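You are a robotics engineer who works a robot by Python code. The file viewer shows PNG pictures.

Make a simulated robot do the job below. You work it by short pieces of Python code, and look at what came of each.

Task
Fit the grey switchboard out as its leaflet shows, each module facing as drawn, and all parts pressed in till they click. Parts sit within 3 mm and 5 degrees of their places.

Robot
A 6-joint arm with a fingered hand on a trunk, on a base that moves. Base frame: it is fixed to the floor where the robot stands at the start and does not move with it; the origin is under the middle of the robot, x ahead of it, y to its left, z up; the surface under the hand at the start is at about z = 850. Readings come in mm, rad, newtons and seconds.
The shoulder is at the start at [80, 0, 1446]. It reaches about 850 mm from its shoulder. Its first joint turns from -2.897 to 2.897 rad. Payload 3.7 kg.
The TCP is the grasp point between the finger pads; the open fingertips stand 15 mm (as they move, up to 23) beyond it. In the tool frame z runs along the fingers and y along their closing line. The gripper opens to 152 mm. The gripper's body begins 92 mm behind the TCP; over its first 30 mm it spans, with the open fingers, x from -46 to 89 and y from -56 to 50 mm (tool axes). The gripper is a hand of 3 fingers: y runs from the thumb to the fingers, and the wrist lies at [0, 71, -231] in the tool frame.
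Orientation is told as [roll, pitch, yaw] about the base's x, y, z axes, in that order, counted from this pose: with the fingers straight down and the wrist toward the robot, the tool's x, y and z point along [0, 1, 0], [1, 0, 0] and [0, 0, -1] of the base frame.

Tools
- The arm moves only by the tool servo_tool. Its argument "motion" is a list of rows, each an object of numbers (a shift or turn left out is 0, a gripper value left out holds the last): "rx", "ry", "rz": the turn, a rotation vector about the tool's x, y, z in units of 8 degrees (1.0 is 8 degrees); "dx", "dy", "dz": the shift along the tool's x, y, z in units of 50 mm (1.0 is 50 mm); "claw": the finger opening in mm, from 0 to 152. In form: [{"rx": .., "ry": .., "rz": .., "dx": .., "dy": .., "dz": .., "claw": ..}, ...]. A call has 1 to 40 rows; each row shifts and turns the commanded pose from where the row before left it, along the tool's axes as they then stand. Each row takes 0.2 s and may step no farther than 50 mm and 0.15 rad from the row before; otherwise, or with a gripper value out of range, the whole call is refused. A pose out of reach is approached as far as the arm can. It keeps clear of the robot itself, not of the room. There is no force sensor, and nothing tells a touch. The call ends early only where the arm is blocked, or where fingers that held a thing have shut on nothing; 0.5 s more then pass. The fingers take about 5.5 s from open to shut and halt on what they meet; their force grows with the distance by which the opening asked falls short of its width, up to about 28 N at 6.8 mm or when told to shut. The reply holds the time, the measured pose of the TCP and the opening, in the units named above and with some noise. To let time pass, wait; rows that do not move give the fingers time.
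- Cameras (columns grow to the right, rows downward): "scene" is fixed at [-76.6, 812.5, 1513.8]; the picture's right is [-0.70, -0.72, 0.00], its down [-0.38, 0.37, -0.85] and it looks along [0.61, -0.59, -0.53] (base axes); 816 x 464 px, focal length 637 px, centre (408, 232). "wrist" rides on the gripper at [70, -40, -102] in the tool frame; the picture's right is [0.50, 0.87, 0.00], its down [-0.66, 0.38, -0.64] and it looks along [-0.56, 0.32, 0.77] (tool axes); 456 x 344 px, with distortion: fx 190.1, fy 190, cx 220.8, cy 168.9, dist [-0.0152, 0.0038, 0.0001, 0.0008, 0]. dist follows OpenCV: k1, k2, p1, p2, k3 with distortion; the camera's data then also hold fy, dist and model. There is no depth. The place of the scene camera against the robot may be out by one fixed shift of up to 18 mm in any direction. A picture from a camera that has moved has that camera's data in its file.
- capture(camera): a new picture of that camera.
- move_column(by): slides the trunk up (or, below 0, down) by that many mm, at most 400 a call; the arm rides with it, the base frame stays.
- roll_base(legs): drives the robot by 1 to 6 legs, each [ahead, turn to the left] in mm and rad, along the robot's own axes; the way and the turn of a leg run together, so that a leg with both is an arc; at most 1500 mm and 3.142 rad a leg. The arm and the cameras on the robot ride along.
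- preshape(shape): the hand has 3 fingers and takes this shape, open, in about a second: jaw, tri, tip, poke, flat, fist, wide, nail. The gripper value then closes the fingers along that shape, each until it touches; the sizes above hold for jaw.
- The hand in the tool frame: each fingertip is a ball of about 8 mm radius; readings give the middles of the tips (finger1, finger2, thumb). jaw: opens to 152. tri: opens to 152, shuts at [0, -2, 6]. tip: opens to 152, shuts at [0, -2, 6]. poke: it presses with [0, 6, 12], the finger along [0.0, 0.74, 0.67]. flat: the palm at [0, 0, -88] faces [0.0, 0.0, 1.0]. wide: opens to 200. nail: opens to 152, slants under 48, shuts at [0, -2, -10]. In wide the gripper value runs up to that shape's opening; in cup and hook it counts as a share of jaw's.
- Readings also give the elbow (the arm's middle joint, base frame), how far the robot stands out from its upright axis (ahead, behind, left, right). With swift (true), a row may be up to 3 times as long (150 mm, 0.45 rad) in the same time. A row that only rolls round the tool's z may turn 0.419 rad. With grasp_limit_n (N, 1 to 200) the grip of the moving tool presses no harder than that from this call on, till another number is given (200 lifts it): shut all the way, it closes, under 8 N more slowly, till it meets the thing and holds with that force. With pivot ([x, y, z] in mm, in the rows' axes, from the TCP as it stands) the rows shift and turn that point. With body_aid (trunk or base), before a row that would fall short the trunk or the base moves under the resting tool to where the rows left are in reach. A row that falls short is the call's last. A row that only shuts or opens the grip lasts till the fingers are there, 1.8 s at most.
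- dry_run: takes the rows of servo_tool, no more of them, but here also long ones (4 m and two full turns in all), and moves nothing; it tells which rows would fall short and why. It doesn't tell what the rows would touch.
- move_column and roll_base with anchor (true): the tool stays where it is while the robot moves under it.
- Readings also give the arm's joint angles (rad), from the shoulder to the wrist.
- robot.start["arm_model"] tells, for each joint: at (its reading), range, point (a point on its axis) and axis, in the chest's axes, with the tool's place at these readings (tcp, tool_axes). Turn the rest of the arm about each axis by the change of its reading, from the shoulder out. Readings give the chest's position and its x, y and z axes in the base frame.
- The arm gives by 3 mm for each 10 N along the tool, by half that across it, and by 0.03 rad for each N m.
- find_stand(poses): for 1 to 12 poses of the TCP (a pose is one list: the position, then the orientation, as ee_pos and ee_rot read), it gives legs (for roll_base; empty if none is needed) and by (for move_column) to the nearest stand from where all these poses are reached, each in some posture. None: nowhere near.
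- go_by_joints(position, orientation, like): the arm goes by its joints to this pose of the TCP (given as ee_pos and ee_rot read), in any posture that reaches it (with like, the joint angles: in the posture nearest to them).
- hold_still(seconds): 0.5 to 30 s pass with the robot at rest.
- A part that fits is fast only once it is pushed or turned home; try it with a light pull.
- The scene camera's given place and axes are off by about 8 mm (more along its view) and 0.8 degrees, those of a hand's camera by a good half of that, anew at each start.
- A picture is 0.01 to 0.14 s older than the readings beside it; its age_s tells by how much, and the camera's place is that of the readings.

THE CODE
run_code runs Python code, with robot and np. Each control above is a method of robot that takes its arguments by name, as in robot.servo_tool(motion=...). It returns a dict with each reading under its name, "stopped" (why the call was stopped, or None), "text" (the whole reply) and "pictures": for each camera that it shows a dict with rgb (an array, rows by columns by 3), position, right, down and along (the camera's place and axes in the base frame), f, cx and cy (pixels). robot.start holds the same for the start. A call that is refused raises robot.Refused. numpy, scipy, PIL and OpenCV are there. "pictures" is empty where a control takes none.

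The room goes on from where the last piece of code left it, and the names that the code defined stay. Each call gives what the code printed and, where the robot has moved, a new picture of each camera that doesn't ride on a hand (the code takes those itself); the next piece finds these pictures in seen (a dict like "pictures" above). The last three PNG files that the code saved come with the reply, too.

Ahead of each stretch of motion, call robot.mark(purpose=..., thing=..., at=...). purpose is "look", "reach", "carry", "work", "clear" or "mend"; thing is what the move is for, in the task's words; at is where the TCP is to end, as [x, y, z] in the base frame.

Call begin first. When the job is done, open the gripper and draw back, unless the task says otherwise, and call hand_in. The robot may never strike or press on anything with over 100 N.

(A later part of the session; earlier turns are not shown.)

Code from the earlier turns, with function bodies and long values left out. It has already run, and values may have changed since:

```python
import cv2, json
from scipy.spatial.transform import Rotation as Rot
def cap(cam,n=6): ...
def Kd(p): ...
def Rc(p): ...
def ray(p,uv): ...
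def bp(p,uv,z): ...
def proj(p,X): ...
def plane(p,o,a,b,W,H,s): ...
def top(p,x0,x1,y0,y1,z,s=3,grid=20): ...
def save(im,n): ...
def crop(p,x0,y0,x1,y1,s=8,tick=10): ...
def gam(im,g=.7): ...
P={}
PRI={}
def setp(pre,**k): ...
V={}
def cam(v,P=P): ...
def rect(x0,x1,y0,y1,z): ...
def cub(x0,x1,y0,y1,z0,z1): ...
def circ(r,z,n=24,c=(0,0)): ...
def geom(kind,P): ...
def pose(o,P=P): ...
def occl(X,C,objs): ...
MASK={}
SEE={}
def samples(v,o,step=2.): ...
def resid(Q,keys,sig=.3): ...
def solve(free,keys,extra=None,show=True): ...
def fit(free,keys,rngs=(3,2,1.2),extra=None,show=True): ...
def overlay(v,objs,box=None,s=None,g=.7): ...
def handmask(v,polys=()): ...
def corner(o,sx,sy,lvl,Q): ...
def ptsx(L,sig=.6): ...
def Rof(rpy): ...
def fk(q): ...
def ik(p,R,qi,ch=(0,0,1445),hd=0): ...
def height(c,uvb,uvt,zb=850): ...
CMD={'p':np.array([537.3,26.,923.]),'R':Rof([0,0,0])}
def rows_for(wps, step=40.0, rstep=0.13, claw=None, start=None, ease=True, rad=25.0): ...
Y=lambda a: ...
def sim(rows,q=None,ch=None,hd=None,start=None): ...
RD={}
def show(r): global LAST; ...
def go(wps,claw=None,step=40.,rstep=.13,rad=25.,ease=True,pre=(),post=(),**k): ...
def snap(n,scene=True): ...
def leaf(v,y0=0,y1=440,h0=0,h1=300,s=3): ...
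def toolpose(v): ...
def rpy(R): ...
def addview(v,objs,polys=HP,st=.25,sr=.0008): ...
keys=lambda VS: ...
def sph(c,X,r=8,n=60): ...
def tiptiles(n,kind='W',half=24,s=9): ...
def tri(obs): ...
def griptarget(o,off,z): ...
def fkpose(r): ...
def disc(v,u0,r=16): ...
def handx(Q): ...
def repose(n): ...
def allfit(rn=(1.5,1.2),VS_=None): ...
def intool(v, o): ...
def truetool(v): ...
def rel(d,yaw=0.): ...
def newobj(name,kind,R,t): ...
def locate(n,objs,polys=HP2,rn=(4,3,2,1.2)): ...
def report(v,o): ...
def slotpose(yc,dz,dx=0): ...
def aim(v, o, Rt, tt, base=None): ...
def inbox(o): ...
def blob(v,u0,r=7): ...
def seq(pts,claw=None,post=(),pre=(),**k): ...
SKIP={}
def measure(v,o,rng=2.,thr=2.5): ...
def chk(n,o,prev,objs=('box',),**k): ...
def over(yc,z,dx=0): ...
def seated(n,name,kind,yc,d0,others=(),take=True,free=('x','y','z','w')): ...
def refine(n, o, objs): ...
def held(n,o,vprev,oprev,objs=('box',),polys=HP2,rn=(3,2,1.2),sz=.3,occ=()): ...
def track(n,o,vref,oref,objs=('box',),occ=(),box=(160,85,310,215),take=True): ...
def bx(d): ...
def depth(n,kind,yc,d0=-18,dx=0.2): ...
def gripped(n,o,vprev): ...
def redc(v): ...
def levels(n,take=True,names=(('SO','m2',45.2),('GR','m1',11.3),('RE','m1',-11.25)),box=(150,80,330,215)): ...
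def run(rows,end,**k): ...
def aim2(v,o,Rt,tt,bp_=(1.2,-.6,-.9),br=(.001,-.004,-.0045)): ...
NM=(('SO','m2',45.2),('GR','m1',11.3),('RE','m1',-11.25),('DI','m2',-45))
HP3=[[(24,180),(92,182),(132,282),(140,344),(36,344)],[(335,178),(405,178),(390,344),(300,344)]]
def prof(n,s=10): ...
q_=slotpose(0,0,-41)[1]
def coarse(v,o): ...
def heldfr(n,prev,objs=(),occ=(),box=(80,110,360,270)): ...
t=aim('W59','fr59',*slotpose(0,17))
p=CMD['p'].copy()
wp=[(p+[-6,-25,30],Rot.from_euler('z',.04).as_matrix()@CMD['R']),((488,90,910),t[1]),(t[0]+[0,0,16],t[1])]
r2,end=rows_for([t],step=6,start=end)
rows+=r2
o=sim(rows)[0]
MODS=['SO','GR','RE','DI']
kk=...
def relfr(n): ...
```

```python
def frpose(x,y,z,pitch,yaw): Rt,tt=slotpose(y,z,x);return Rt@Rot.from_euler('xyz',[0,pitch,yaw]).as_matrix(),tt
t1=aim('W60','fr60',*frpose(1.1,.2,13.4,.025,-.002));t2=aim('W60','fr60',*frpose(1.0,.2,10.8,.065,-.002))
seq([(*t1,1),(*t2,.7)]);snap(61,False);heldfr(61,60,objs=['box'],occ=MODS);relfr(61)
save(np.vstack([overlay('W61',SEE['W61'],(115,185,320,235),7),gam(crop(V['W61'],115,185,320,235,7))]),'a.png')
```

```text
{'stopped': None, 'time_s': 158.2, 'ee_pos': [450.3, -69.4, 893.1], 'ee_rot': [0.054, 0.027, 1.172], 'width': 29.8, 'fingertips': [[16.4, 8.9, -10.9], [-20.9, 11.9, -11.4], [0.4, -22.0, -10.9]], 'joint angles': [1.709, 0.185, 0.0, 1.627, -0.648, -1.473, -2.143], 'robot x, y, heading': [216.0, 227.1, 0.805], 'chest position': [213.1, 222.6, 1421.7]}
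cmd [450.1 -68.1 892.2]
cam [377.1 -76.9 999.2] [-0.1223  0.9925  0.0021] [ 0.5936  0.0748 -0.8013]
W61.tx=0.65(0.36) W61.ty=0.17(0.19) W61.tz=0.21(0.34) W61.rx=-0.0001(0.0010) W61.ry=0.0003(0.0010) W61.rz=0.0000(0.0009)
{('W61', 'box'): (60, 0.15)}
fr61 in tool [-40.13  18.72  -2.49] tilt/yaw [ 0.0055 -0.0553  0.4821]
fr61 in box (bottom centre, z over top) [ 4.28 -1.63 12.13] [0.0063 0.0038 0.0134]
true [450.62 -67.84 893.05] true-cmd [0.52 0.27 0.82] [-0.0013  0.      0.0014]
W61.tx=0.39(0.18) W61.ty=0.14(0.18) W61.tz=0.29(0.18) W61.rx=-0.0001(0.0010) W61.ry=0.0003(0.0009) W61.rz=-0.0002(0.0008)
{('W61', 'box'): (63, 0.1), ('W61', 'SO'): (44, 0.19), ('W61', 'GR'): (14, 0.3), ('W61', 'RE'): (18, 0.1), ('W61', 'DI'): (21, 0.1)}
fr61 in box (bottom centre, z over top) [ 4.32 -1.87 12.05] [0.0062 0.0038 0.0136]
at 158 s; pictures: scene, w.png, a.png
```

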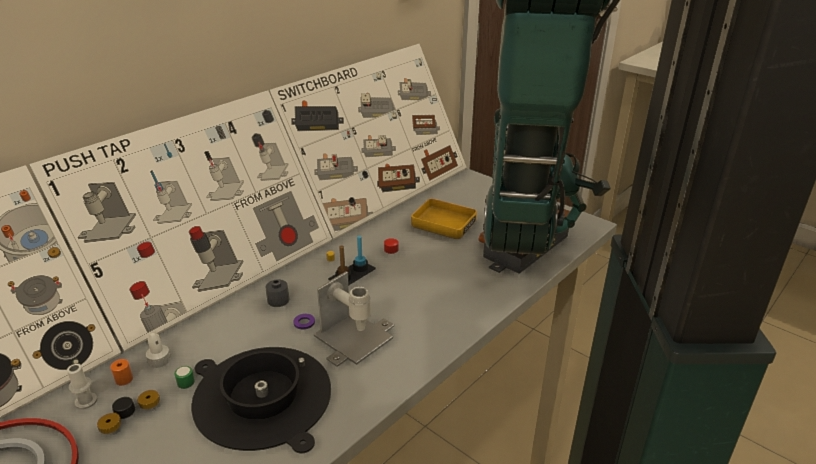

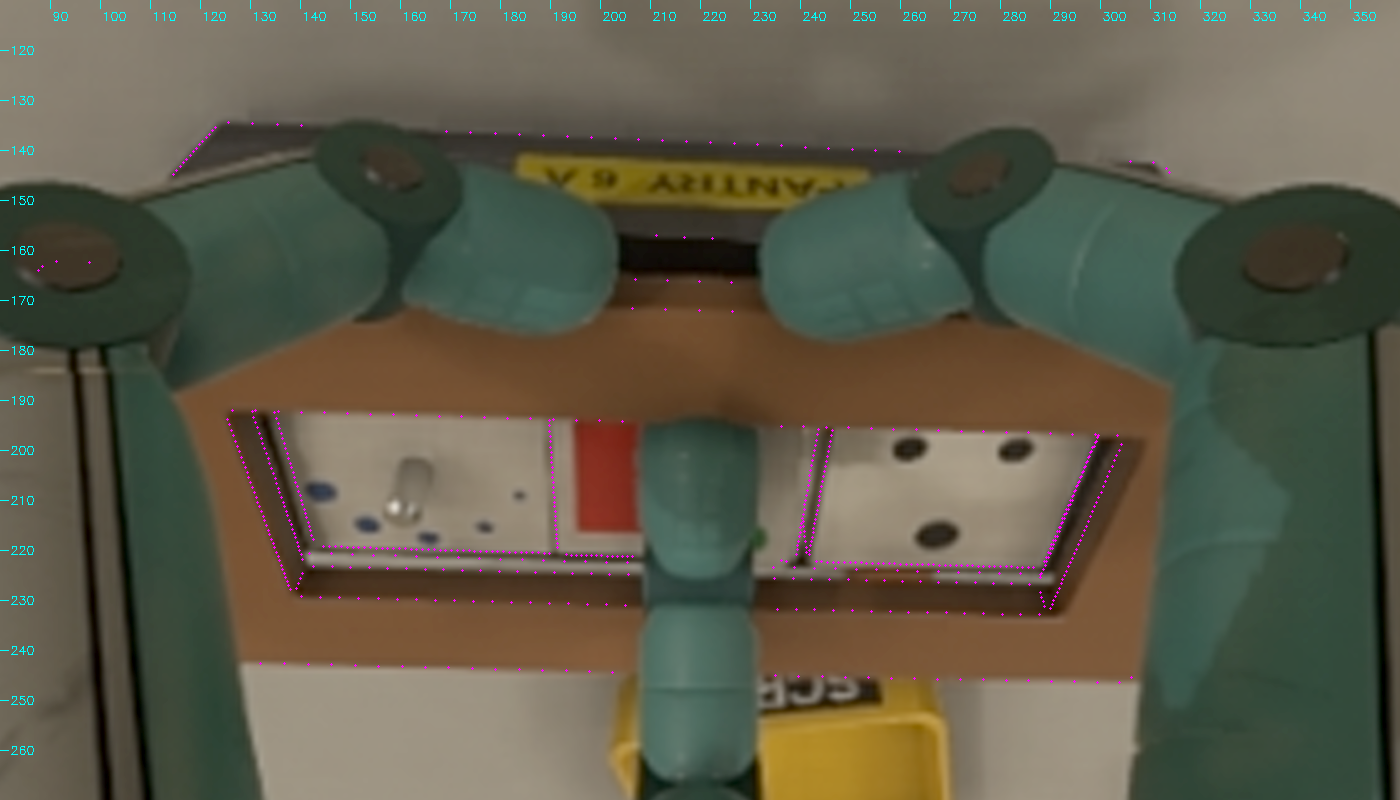

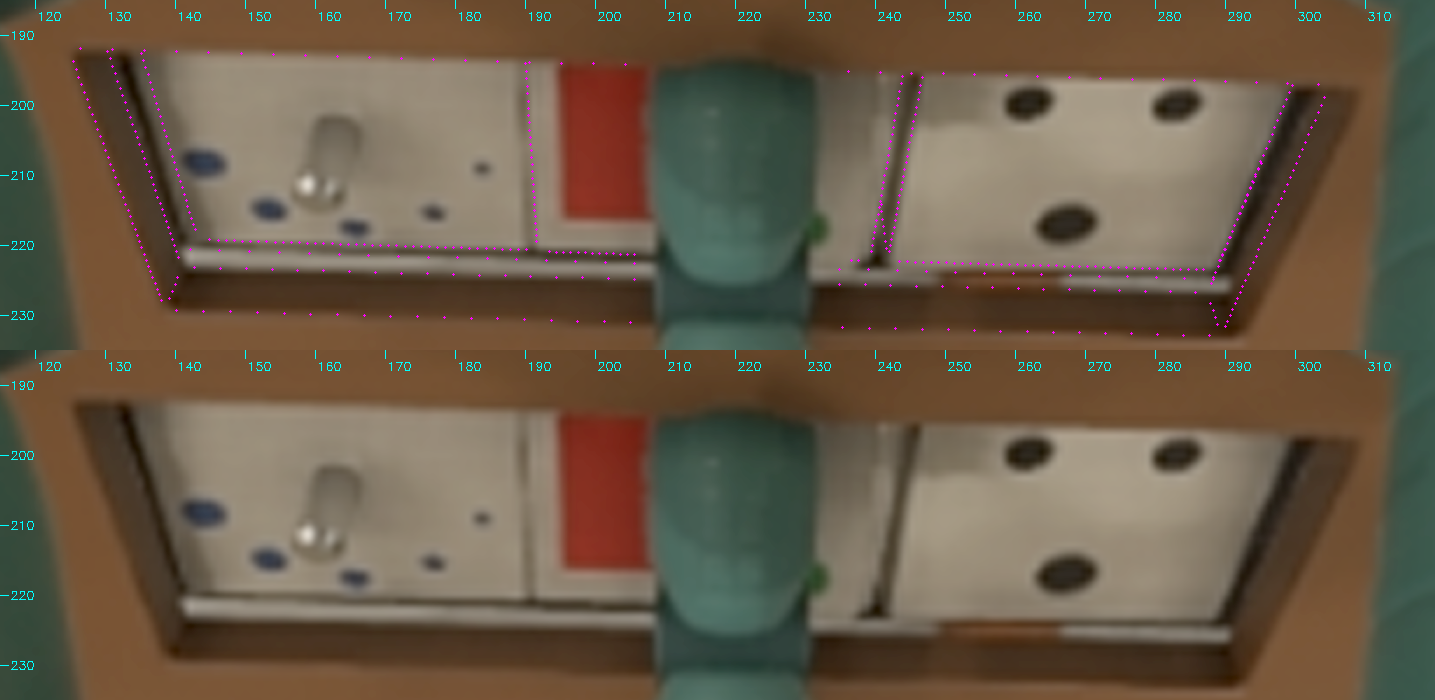

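```python
def refr(n,ref,dp,dr=0):
    v='W%d'%n;o='fr%d'%n;Ro,to=intool('W%d'%ref,'fr%d'%ref);p,R=truetool(v);Rw=R@Ro;tw=p+R@to;pv=np.array([-35,0,3.]);Rn_=Rw@Rot.from_euler('xy',[dr,dp]).as_matrix()
    newobj(o,'frame',Rn_,tw+Rw@pv-Rn_@pv);SKIP[o]=[12,14];fit([o+'.'],[(v,o)],(1.5,1.2,1));report(v,o);inbox(o)
    Rb,tb=pose('box');Rf,tf=pose(o)
    for sx in(-1,1): print([ (Rb.T@(tf+Rf@[sx*P['F.ia']/2,sy*P['F.ib']/2,0]-tb)-[0,0,P['B.h']]).round(2) for sy in(-1,1)])
    save(np.vstack([overlay(v,SEE[v],(115,160,320,250),7),gam(crop(V[v],115,185,320,235,7))]),'a.png')
refr(60,59,0);refr(61,60,-.06)
```

```text
fr60.x=490.77(0.16) fr60.y=-65.11(0.17) fr60.z=895.29(0.11) fr60.r=0.0020(0.0037) fr60.p=0.0067(0.0020) fr60.w=0.0615(0.0052)
{('W60', 'fr60'): (171, 0.11)}
fr60 in tool [-36.25  18.88  -3.47] tilt/yaw [-4.000e-04  1.900e-03  4.738e-01]
fr60 in box (bottom centre, z over top) [ 0.2  -0.24 14.51] [ 0.002   0.0067 -0.0073]
[array([-23.34, -68.  ,  14.53]), array([-22.35,  67.85,  14.8 ])]
[array([ 22.74, -68.33,  14.22]), array([23.73, 67.52, 14.49])]
fr61.x=491.53(0.15) fr61.y=-64.73(0.17) fr61.z=895.66(0.11) fr61.r=0.0001(0.0039) fr61.p=0.0239(0.0021) fr61.w=0.0740(0.0050)
{('W61', 'fr61'): (174, 0.11)}
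fr61 in tool [-36.12  18.89  -5.11] tilt/yaw [-0.     -0.0352  0.4736]
fr61 in box (bottom centre, z over top) [ 0.98  0.09 14.88] [0.0001 0.0239 0.0052]
[array([-21.7 , -67.95,  15.42]), array([-22.41,  67.9 ,  15.43])]
[array([ 24.37, -67.71,  14.32]), array([23.66, 68.14, 14.33])]
at 158 s; pictures: a.png
```

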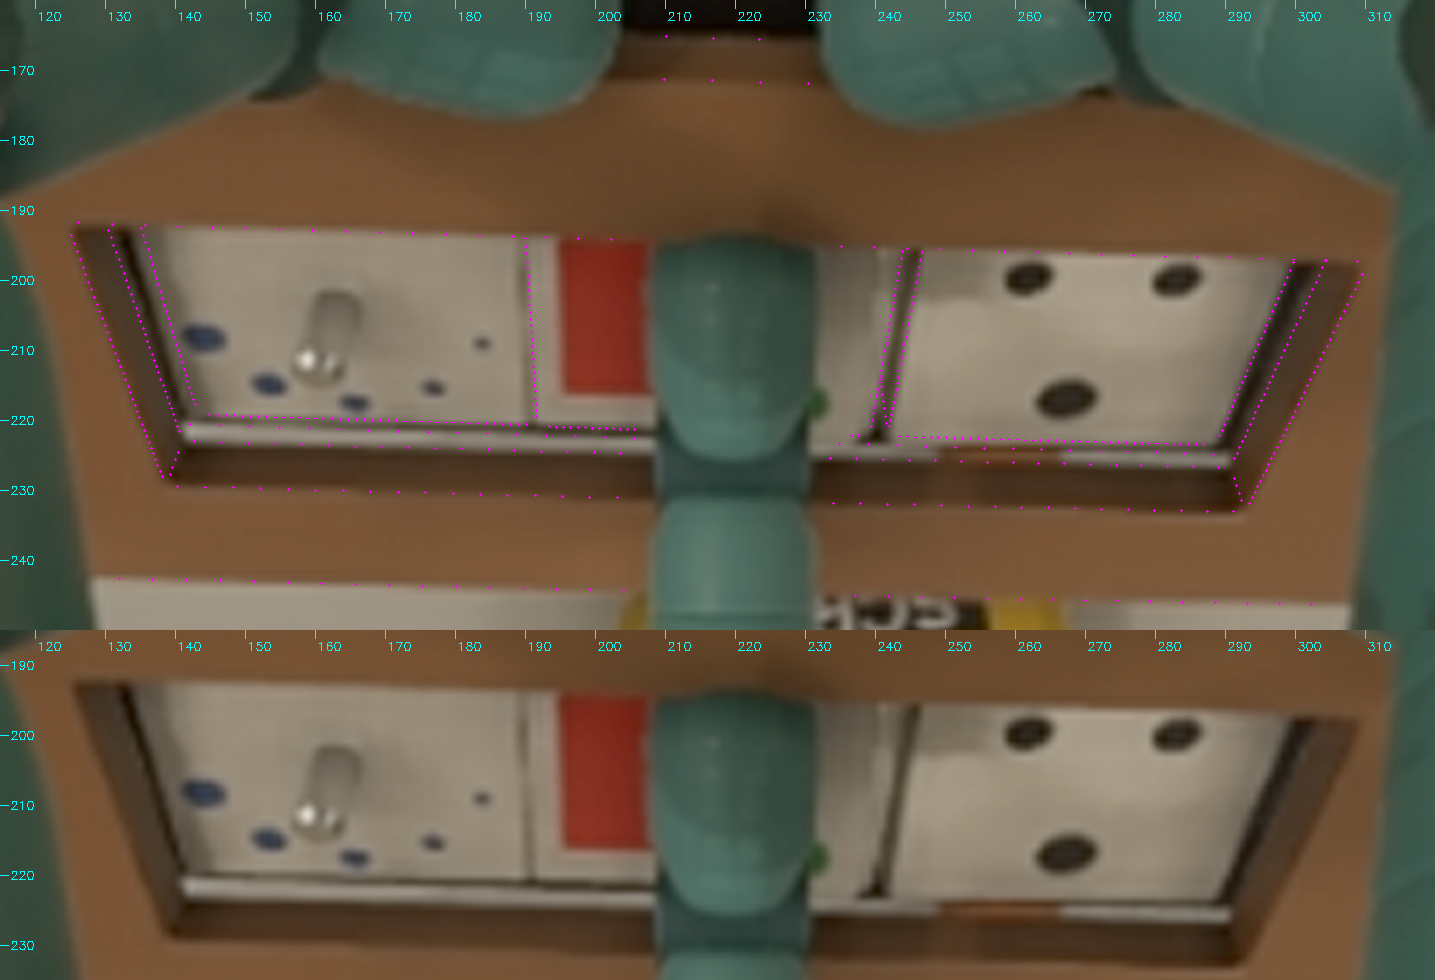

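```python
def frpose(x,y,z,pitch,yaw,roll=0): Rt,tt=slotpose(y,z,x);return Rt@Rot.from_euler('xyz',[roll,pitch,yaw]).as_matrix(),tt
Ro,to=intool('W60','fr60');p,R=truetool('W61');newobj('frx','frame',R@Ro,p+R@to)
t1=aim('W61','frx',*frpose(.4,.7,15.2,.004,-.002,-.03))
seq([(*t1,1)]);snap(62,False)
def frview(n,ref,dp=0,dr=0):
    v='W%d'%n;o='fr%d'%n;repose(n);addview(v,['box']+MODS+[o],HP3,st=.8,sr=.001);Ro,to=intool('W%d'%ref,'fr%d'%ref);p,R=truetool(v);newobj(o,'frame',R@Ro,p+R@to)
    fit([v+'.'],[(v,'box')],(3,2,1.2),show=False);p,R=truetool(v);newobj(o,'frame',R@Ro,p+R@to);fit([v+'.'],[(v,b) for b in['box']+MODS],(1,1),show=False)
    refr(n,ref,dp,dr);p,R=truetool(v);print('true',p.round(2),'true-cmd',(p-RD[n][1]).round(2),(rpy(R)-rpy(RD[n][2])).round(4))
frview(62,60,-.01)
```

```text
{'stopped': None, 'time_s': 158.9, 'ee_pos': [449.8, -66.9, 892.9], 'ee_rot': [-0.012, 0.027, 1.162], 'width': 29.7, 'fingertips': [[16.4, 8.9, -10.9], [-20.7, 11.7, -10.7], [0.4, -22.0, -10.9]], 'joint angles': [1.73, 0.147, 0.0, 1.677, -0.616, -1.435, -2.121], 'robot x, y, heading': [216.0, 227.1, 0.805], 'chest position': [213.2, 222.6, 1421.6]}
cmd [449.6 -67.3 891.9]
cam [368.6 -72.4 995.1] [-0.1149  0.9929 -0.0291] [ 0.6402  0.0516 -0.7664]
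fr62.x=490.81(0.16) fr62.y=-64.15(0.16) fr62.z=895.83(0.10) fr62.r=-0.0253(0.0035) fr62.p=-0.0228(0.0020) fr62.w=0.0674(0.0048)
{('W62', 'fr62'): (176, 0.11)}
fr62 in tool [-36.23  18.88  -4.57] tilt/yaw [ 0.0035 -0.0243  0.4748]
fr62 in box (bottom centre, z over top) [ 0.3   0.72 15.05] [-0.0253 -0.0228 -0.0014]
[array([-22.87, -67.15,  16.24]), array([-22.6 ,  68.66,  12.8 ])]
[array([ 23.2 , -67.22,  17.29]), array([23.47, 68.59, 13.85])]
true [450.07 -67.23 891.33] true-cmd [ 0.5   0.04 -0.54] [-0.0015 -0.0009  0.0004]
at 159 s; pictures: scene, w.png, a.png
```

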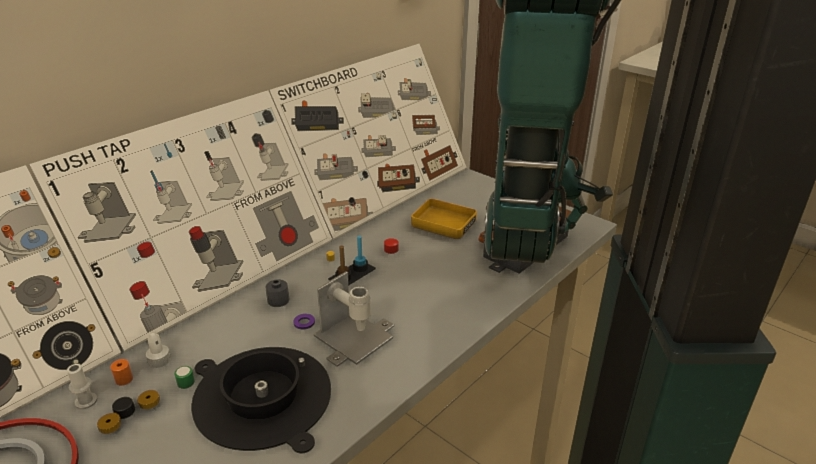

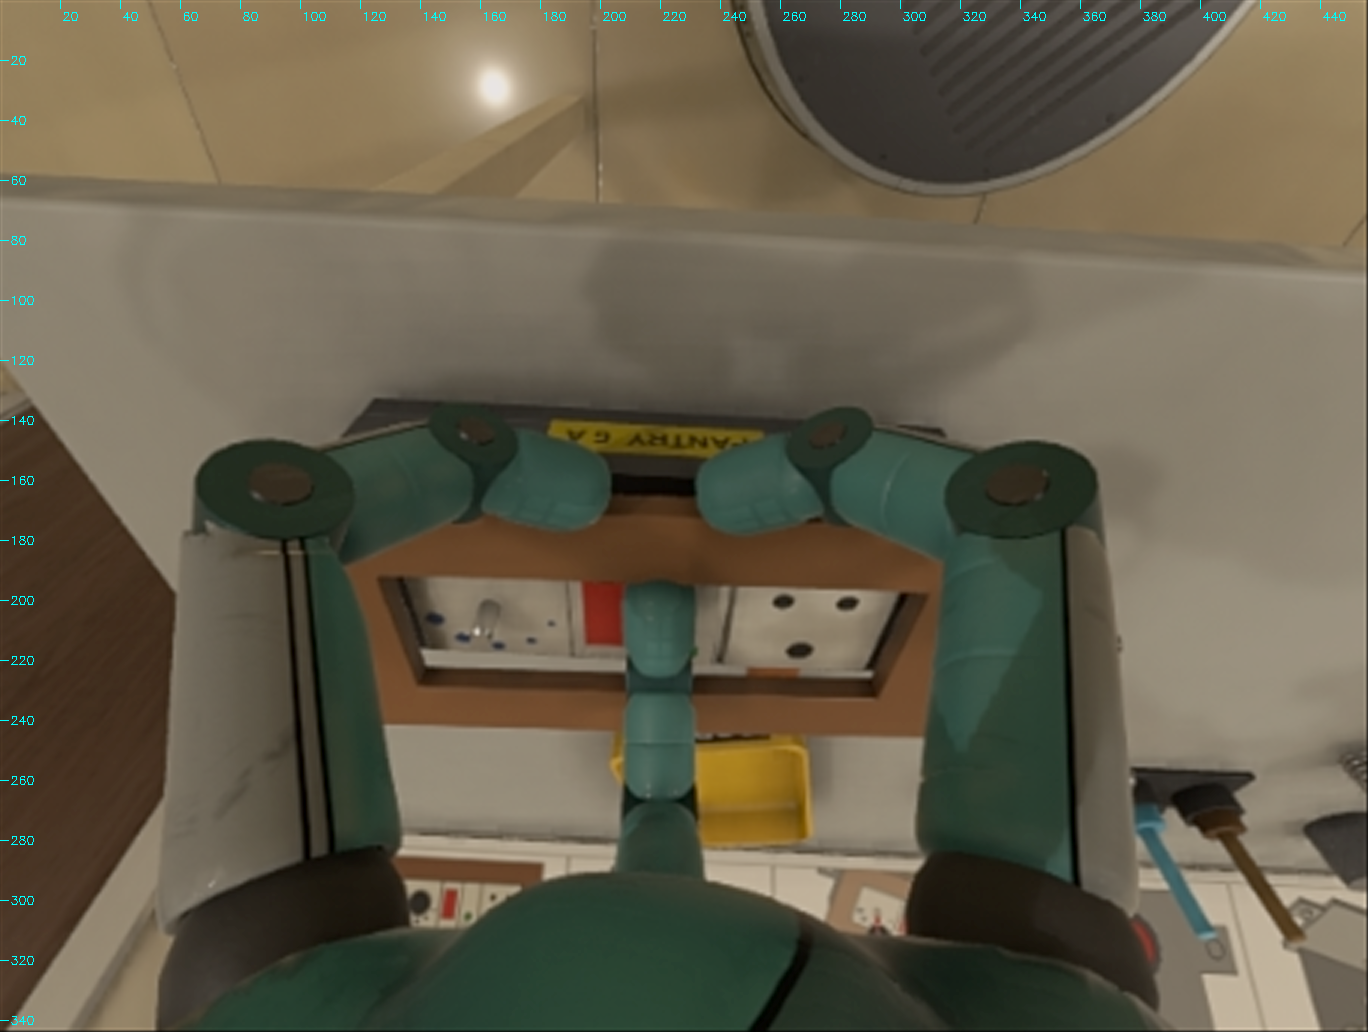

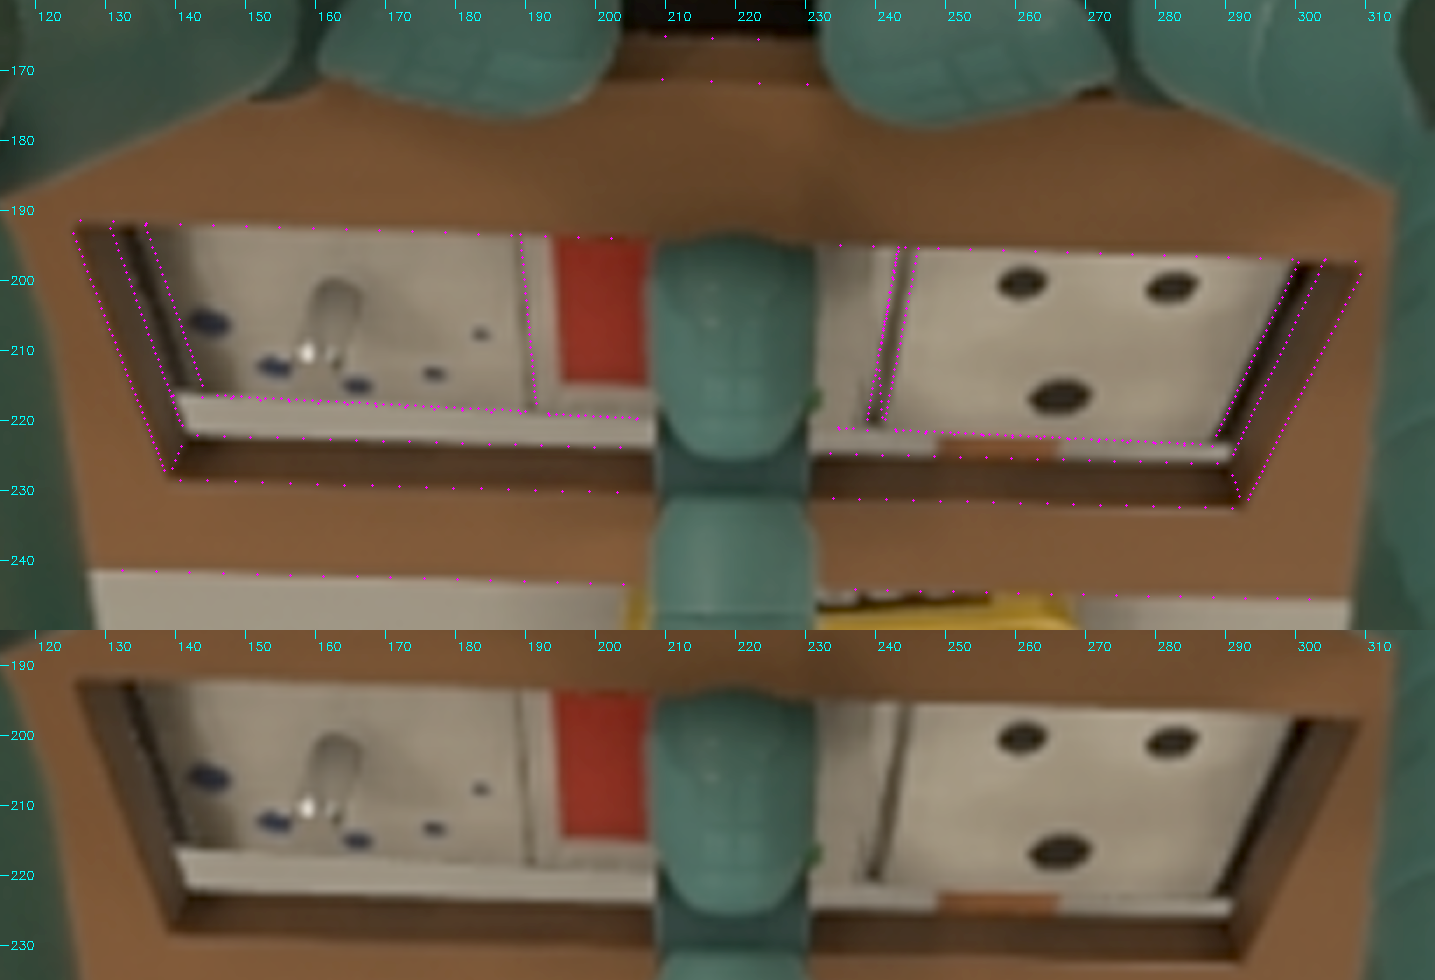

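```python
import inspect
snap(63,True); frview(63,62)
s=V['S63'];c=proj(cam('S63') if 'S63.tx' in P else s,np.array([[490,-65,885.]]))[0];print(c)
save(gam(crop(s,int(c[0])-70,int(c[1])-60,int(c[0])+70,int(c[1])+45,9)),'s.png')
```

```text
cam [368.6 -72.4 995.1] [-0.1149  0.9929 -0.0291] [ 0.6402  0.0516 -0.7664]
fr63.x=490.80(0.16) fr63.y=-64.14(0.17) fr63.z=895.85(0.11) fr63.r=-0.0253(0.0035) fr63.p=-0.0227(0.0020) fr63.w=0.0676(0.0049)
{('W63', 'fr63'): (175, 0.1)}
fr63 in tool [-36.24  18.88  -4.56] tilt/yaw [ 0.0035 -0.0243  0.475 ]
fr63 in box (bottom centre, z over top) [ 0.29  0.73 15.07] [-0.0253 -0.0227 -0.0012]
[array([-22.87, -67.15,  16.26]), array([-22.62,  68.66,  12.83])]
[array([ 23.2 , -67.21,  17.31]), array([23.45, 68.6 , 13.87])]
true [450.05 -67.22 891.36] true-cmd [ 0.48  0.05 -0.51] [-0.0015 -0.0009  0.0004]
[531.21603715 227.95301231]
at 159 s; pictures: w.png, a.png, s.png
```

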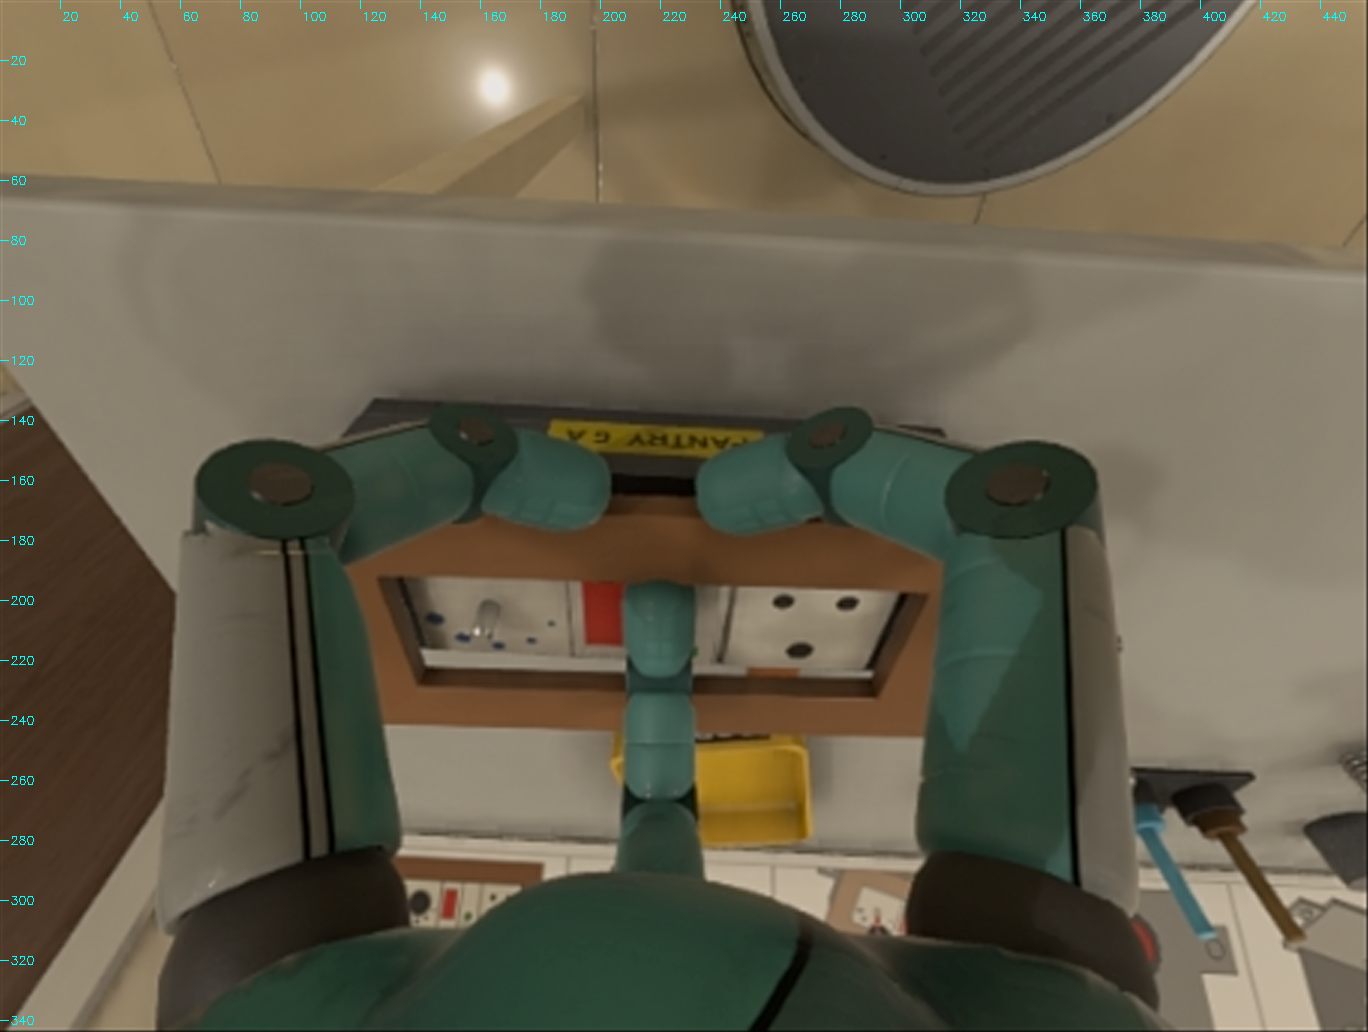

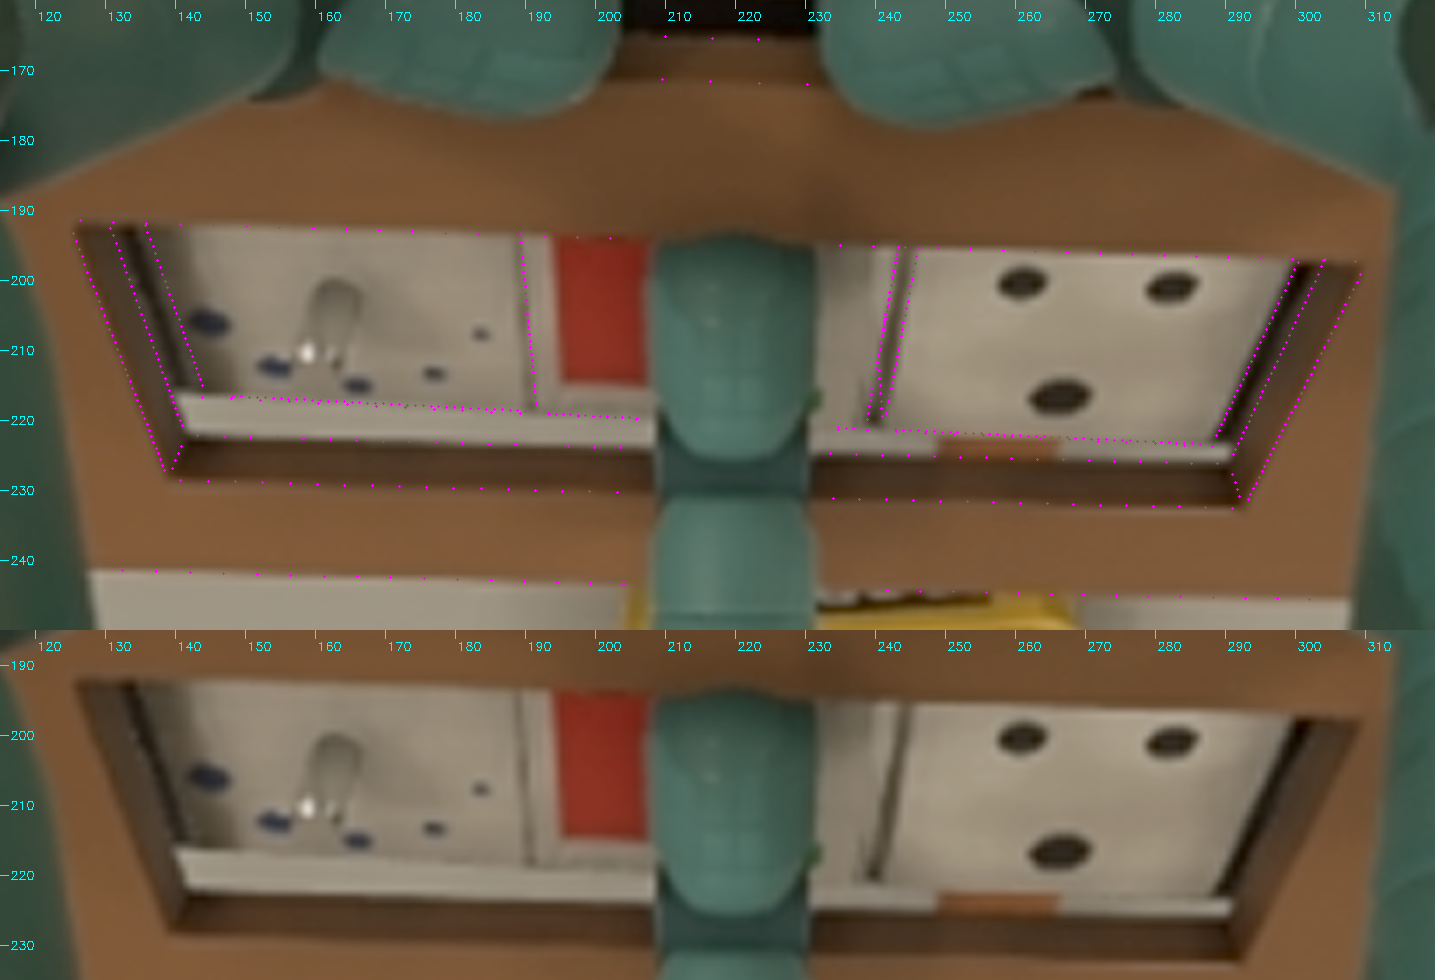

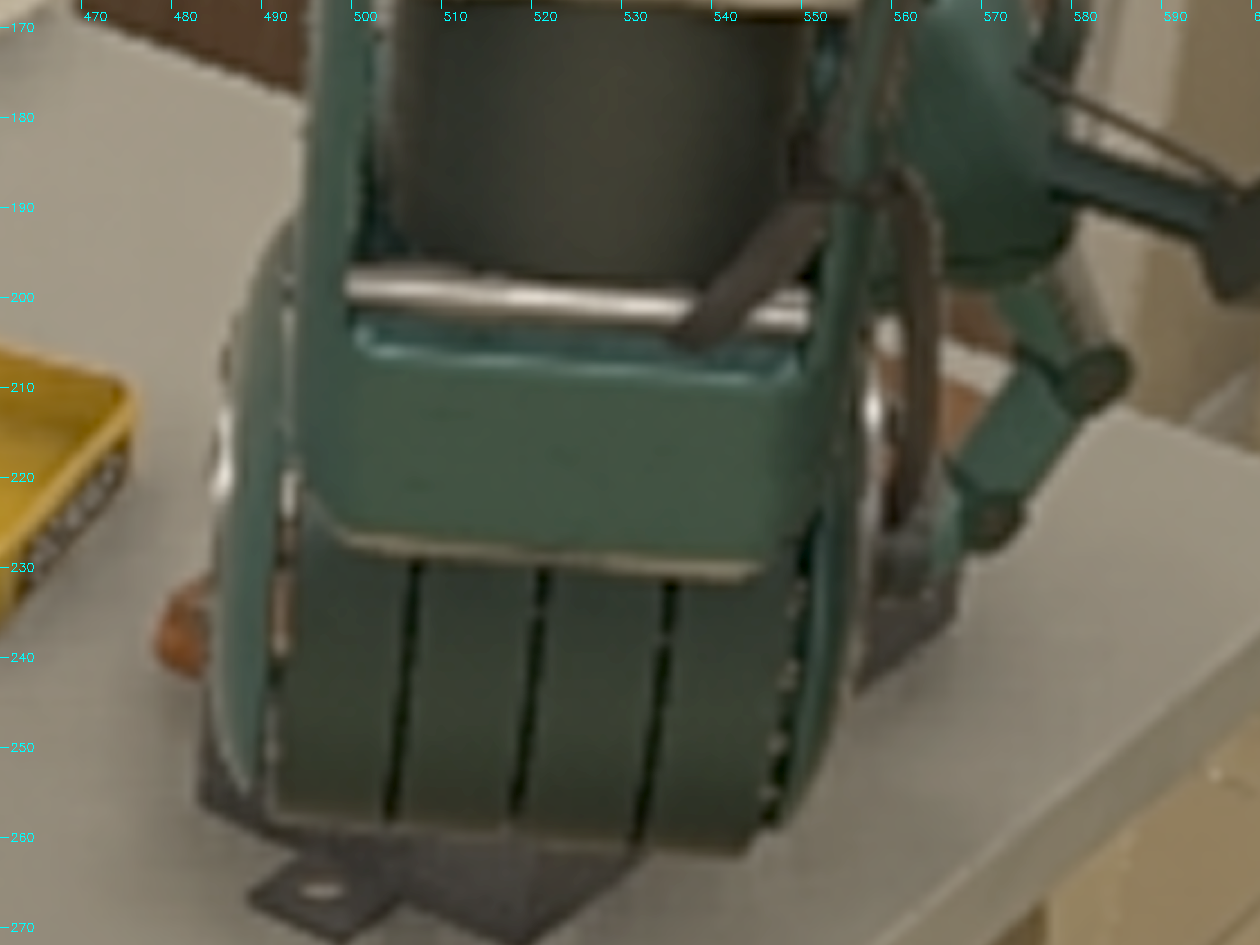

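```python
t=aim('W63','fr63',*frpose(.35,.5,14.4,-.02,-.002,-.085));print(t[0],rpy(t[1]))
robot.mark(purpose='carry',thing='cover frame',at=[float(x) for x in t[0]])
seq([(*t,1)])
snap(64,False);frview(64,63)
```

```text
[449.64297243 -67.67457508 891.34033966] [-0.03530859  0.08150088  1.1588317 ]
{'stopped': None, 'time_s': 159.5, 'ee_pos': [449.7, -66.5, 892.9], 'ee_rot': [-0.034, 0.079, 1.161], 'width': 29.4, 'fingertips': [[16.4, 8.9, -10.9], [-20.8, 11.9, -11.8], [-1.0, -21.2, -11.1]], 'joint angles': [1.705, 0.115, 0.0, 1.702, -0.663, -1.401, -2.075], 'robot x, y, heading': [216.0, 227.1, 0.805], 'chest position': [213.0, 222.6, 1421.6]}
cmd [449.6 -67.7 891.3]
cam [370.9 -66.4 994.1] [-0.1141  0.9899 -0.085 ] [ 0.6379  0.0075 -0.7702]
fr64.x=490.78(0.16) fr64.y=-62.96(0.18) fr64.z=896.71(0.11) fr64.r=-0.0365(0.0036) fr64.p=-0.0565(0.0020) fr64.w=0.0797(0.0049)
{('W64', 'fr64'): (179, 0.11)}
fr64 in tool [-36.19  19.1   -5.69] tilt/yaw [ 0.0497 -0.0634  0.483 ]
fr64 in box (bottom centre, z over top) [ 0.35  1.9  15.93] [-0.0365 -0.0565  0.0108]
[array([-22.06, -66.22,  17.1 ]), array([-23.25,  69.54,  12.15])]
[array([ 23.95, -65.73,  19.7 ]), array([22.76, 70.03, 14.75])]
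true [449.97 -66.59 891.32] true-cmd [ 0.33  1.08 -0.02] [ 0.0012 -0.0022  0.0021]
at 159 s; pictures: scene, w.png, a.png
```

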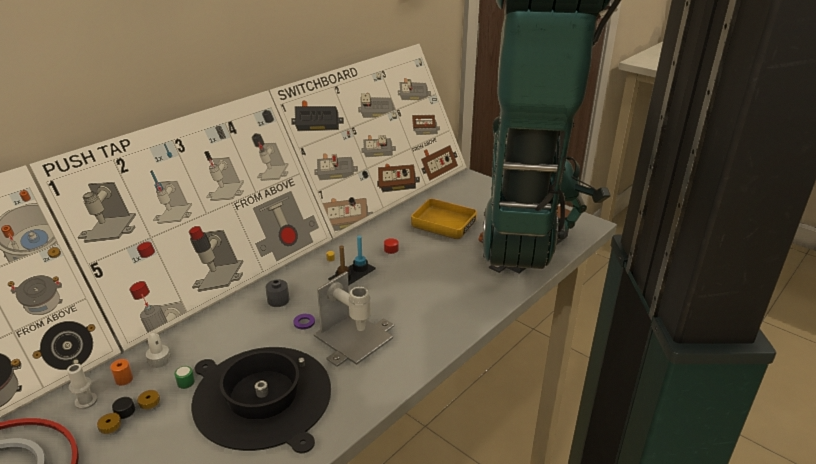

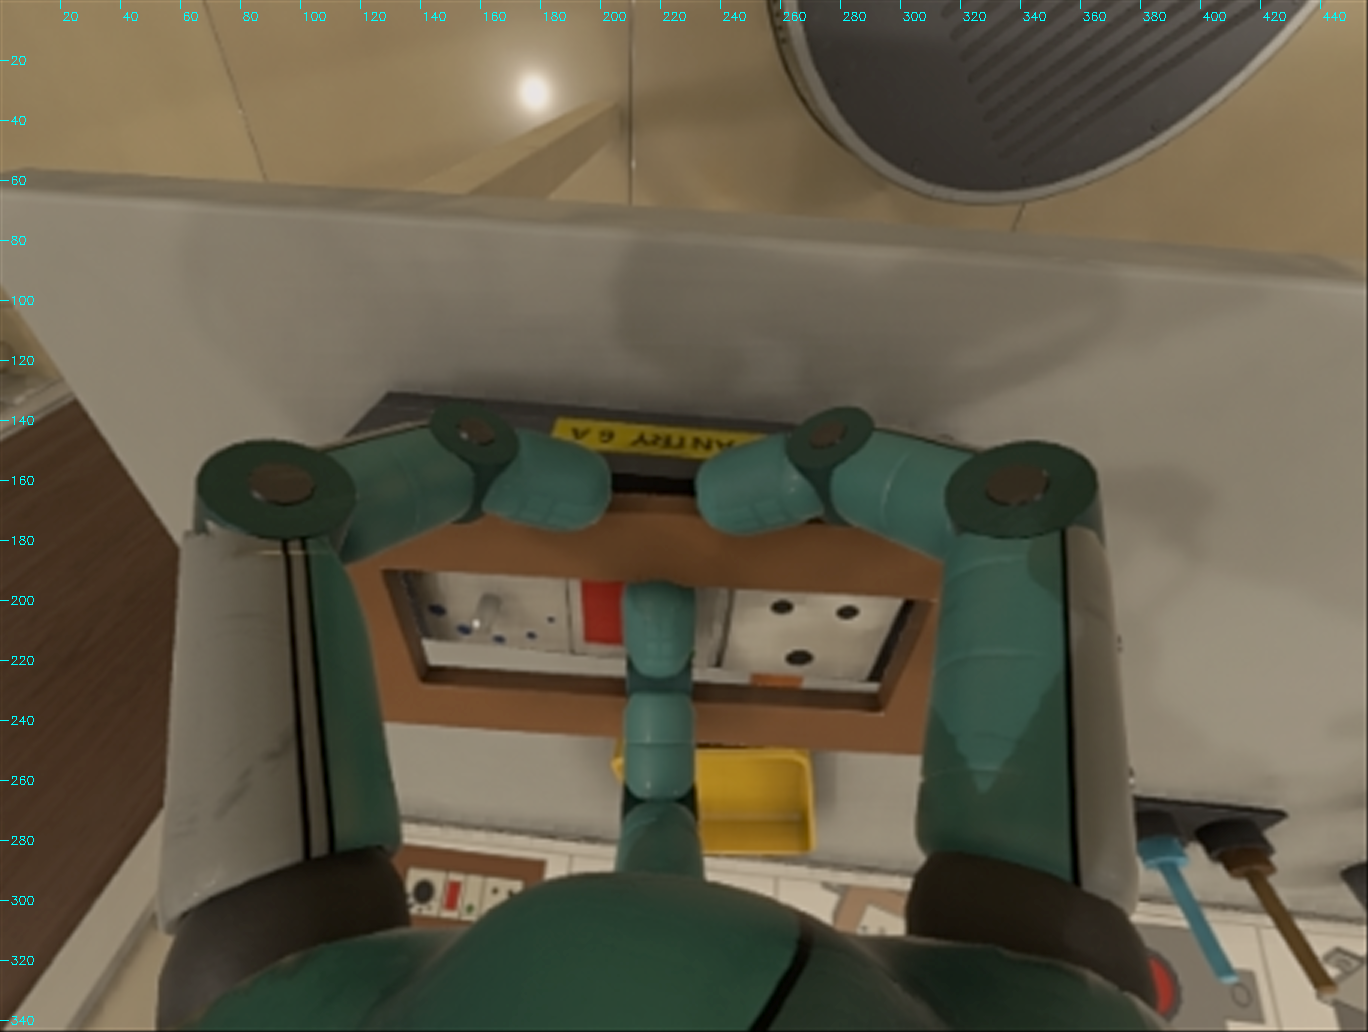

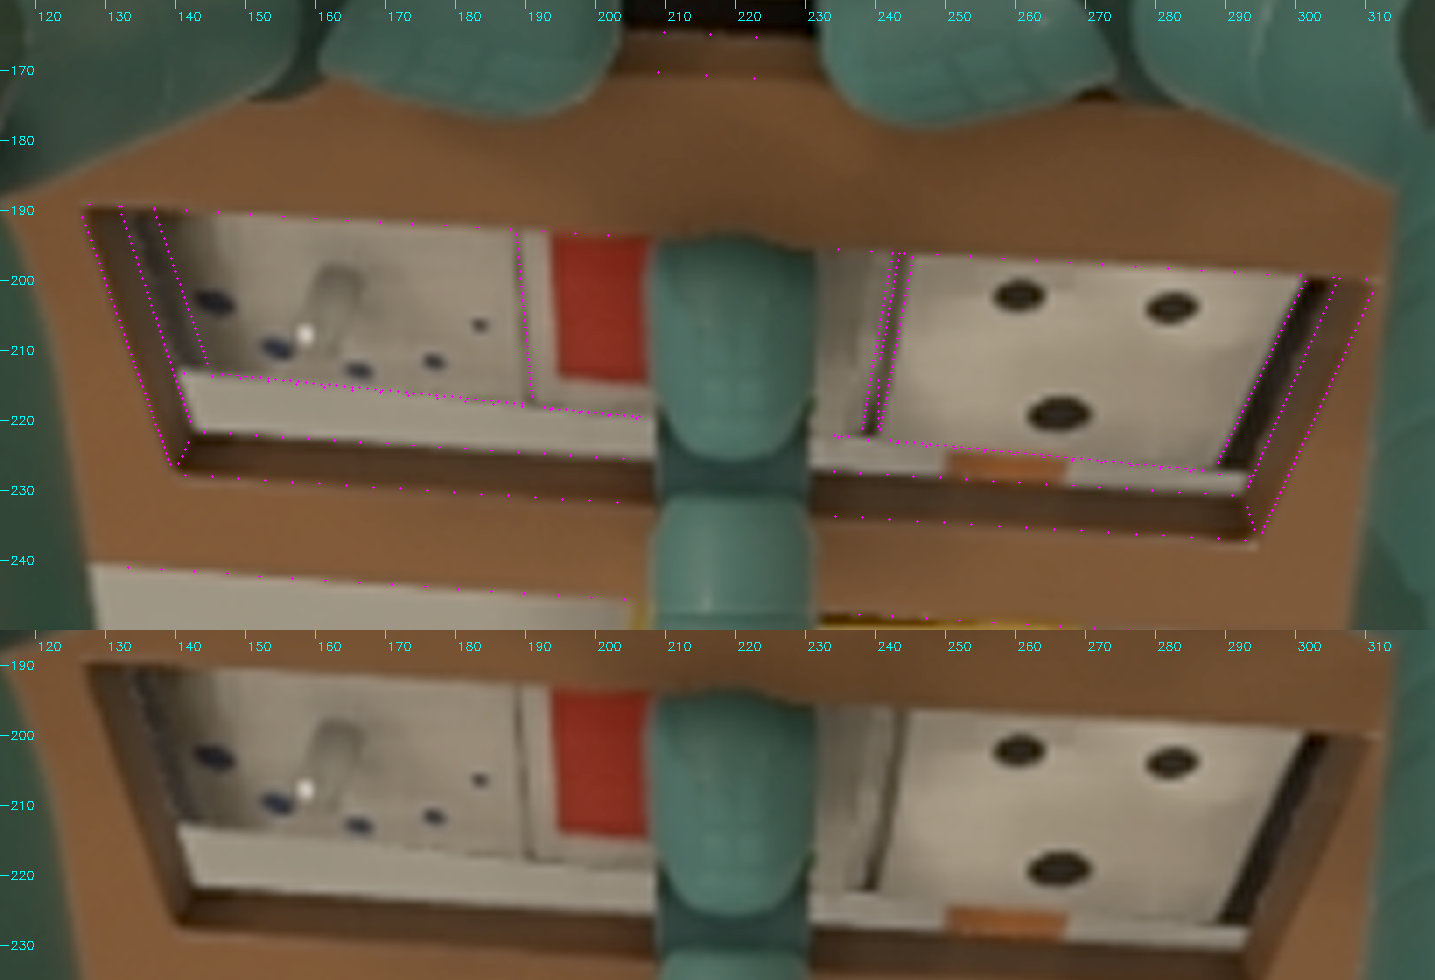

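```python
print({k:round(P[k],2) for k in P if k[:2] in('M.','F.','B.')})
t1=aim('W64','fr64',*frpose(-1.1,.6,16.2,-.0565,.003,-.0365))
t2=aim('W64','fr64',*frpose(-1.1,.4,16.0,-.06,.003,-.065));print(t1[0],t2[0],rpy(t2[1]))
robot.mark(purpose='carry',thing='cover frame',at=[float(x) for x in t2[0]])
seq([(*t1,2),(*t2,1)])
snap(65,False);frview(65,64)
```

```text
{'B.a': np.float64(79.53), 'B.b': np.float64(169.23), 'B.h': np.float64(30.92), 'B.sa': np.float64(38.63), 'B.u': np.float64(22.47), 'B.g': np.float64(4.04), 'F.a': np.float64(89.39), 'F.b': np.float64(179.13), 'F.ia': np.float64(46.08), 'F.ib': np.float64(135.85), 'F.h': np.float64(6.62), 'M.fa': np.float64(44.39), 'M.fb2': np.float64(43.73), 'M.fb1': np.float64(21.47), 'M.ba': np.float64(36.79), 'M.bb2': np.float64(39.17), 'M.bb1': np.float64(16.91), 'M.h0': np.float64(19.36), 'M.h1': np.float64(30.78)}
[448.25939631 -68.75273554 891.61627853] [448.29727127 -69.0389116  891.28541598] [-0.05188727  0.1049174   1.14780566]
{'stopped': None, 'time_s': 160.2, 'ee_pos': [447.6, -68.2, 891.4], 'ee_rot': [-0.051, 0.099, 1.147], 'width': 29.4, 'fingertips': [[16.4, 8.9, -10.9], [-20.8, 11.9, -11.8], [-1.0, -21.2, -11.1]], 'joint angles': [1.702, 0.101, 0.0, 1.712, -0.679, -1.388, -2.049], 'robot x, y, heading': [216.0, 227.1, 0.805], 'chest position': [213.2, 222.7, 1421.6]}
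cmd [448.3 -69.  891.3]
cam [367.4 -64.2 993.9] [-0.1024  0.9887 -0.1094] [ 0.6457 -0.0175 -0.7634]
fr65.x=489.49(0.16) fr65.y=-64.51(0.17) fr65.z=896.81(0.11) fr65.r=-0.0717(0.0036) fr65.p=-0.0547(0.0021) fr65.w=0.0676(0.0049)
{('W65', 'fr65'): (180, 0.1)}
fr65 in tool [-36.37  18.96  -5.36] tilt/yaw [ 0.0387 -0.0549  0.4818]
fr65 in box (bottom centre, z over top) [-1.04  0.45 16.03] [-0.0717 -0.0547 -0.0013]
[array([-24.4 , -67.27,  19.63]), array([-23.69,  68.24,   9.91])]
[array([ 21.62, -67.33,  22.15]), array([22.32, 68.18, 12.43])]
true [448.59 -67.57 891.48] true-cmd [0.3  1.47 0.19] [ 0.0005 -0.0073  0.0002]
at 160 s; pictures: scene, w.png, a.png
```

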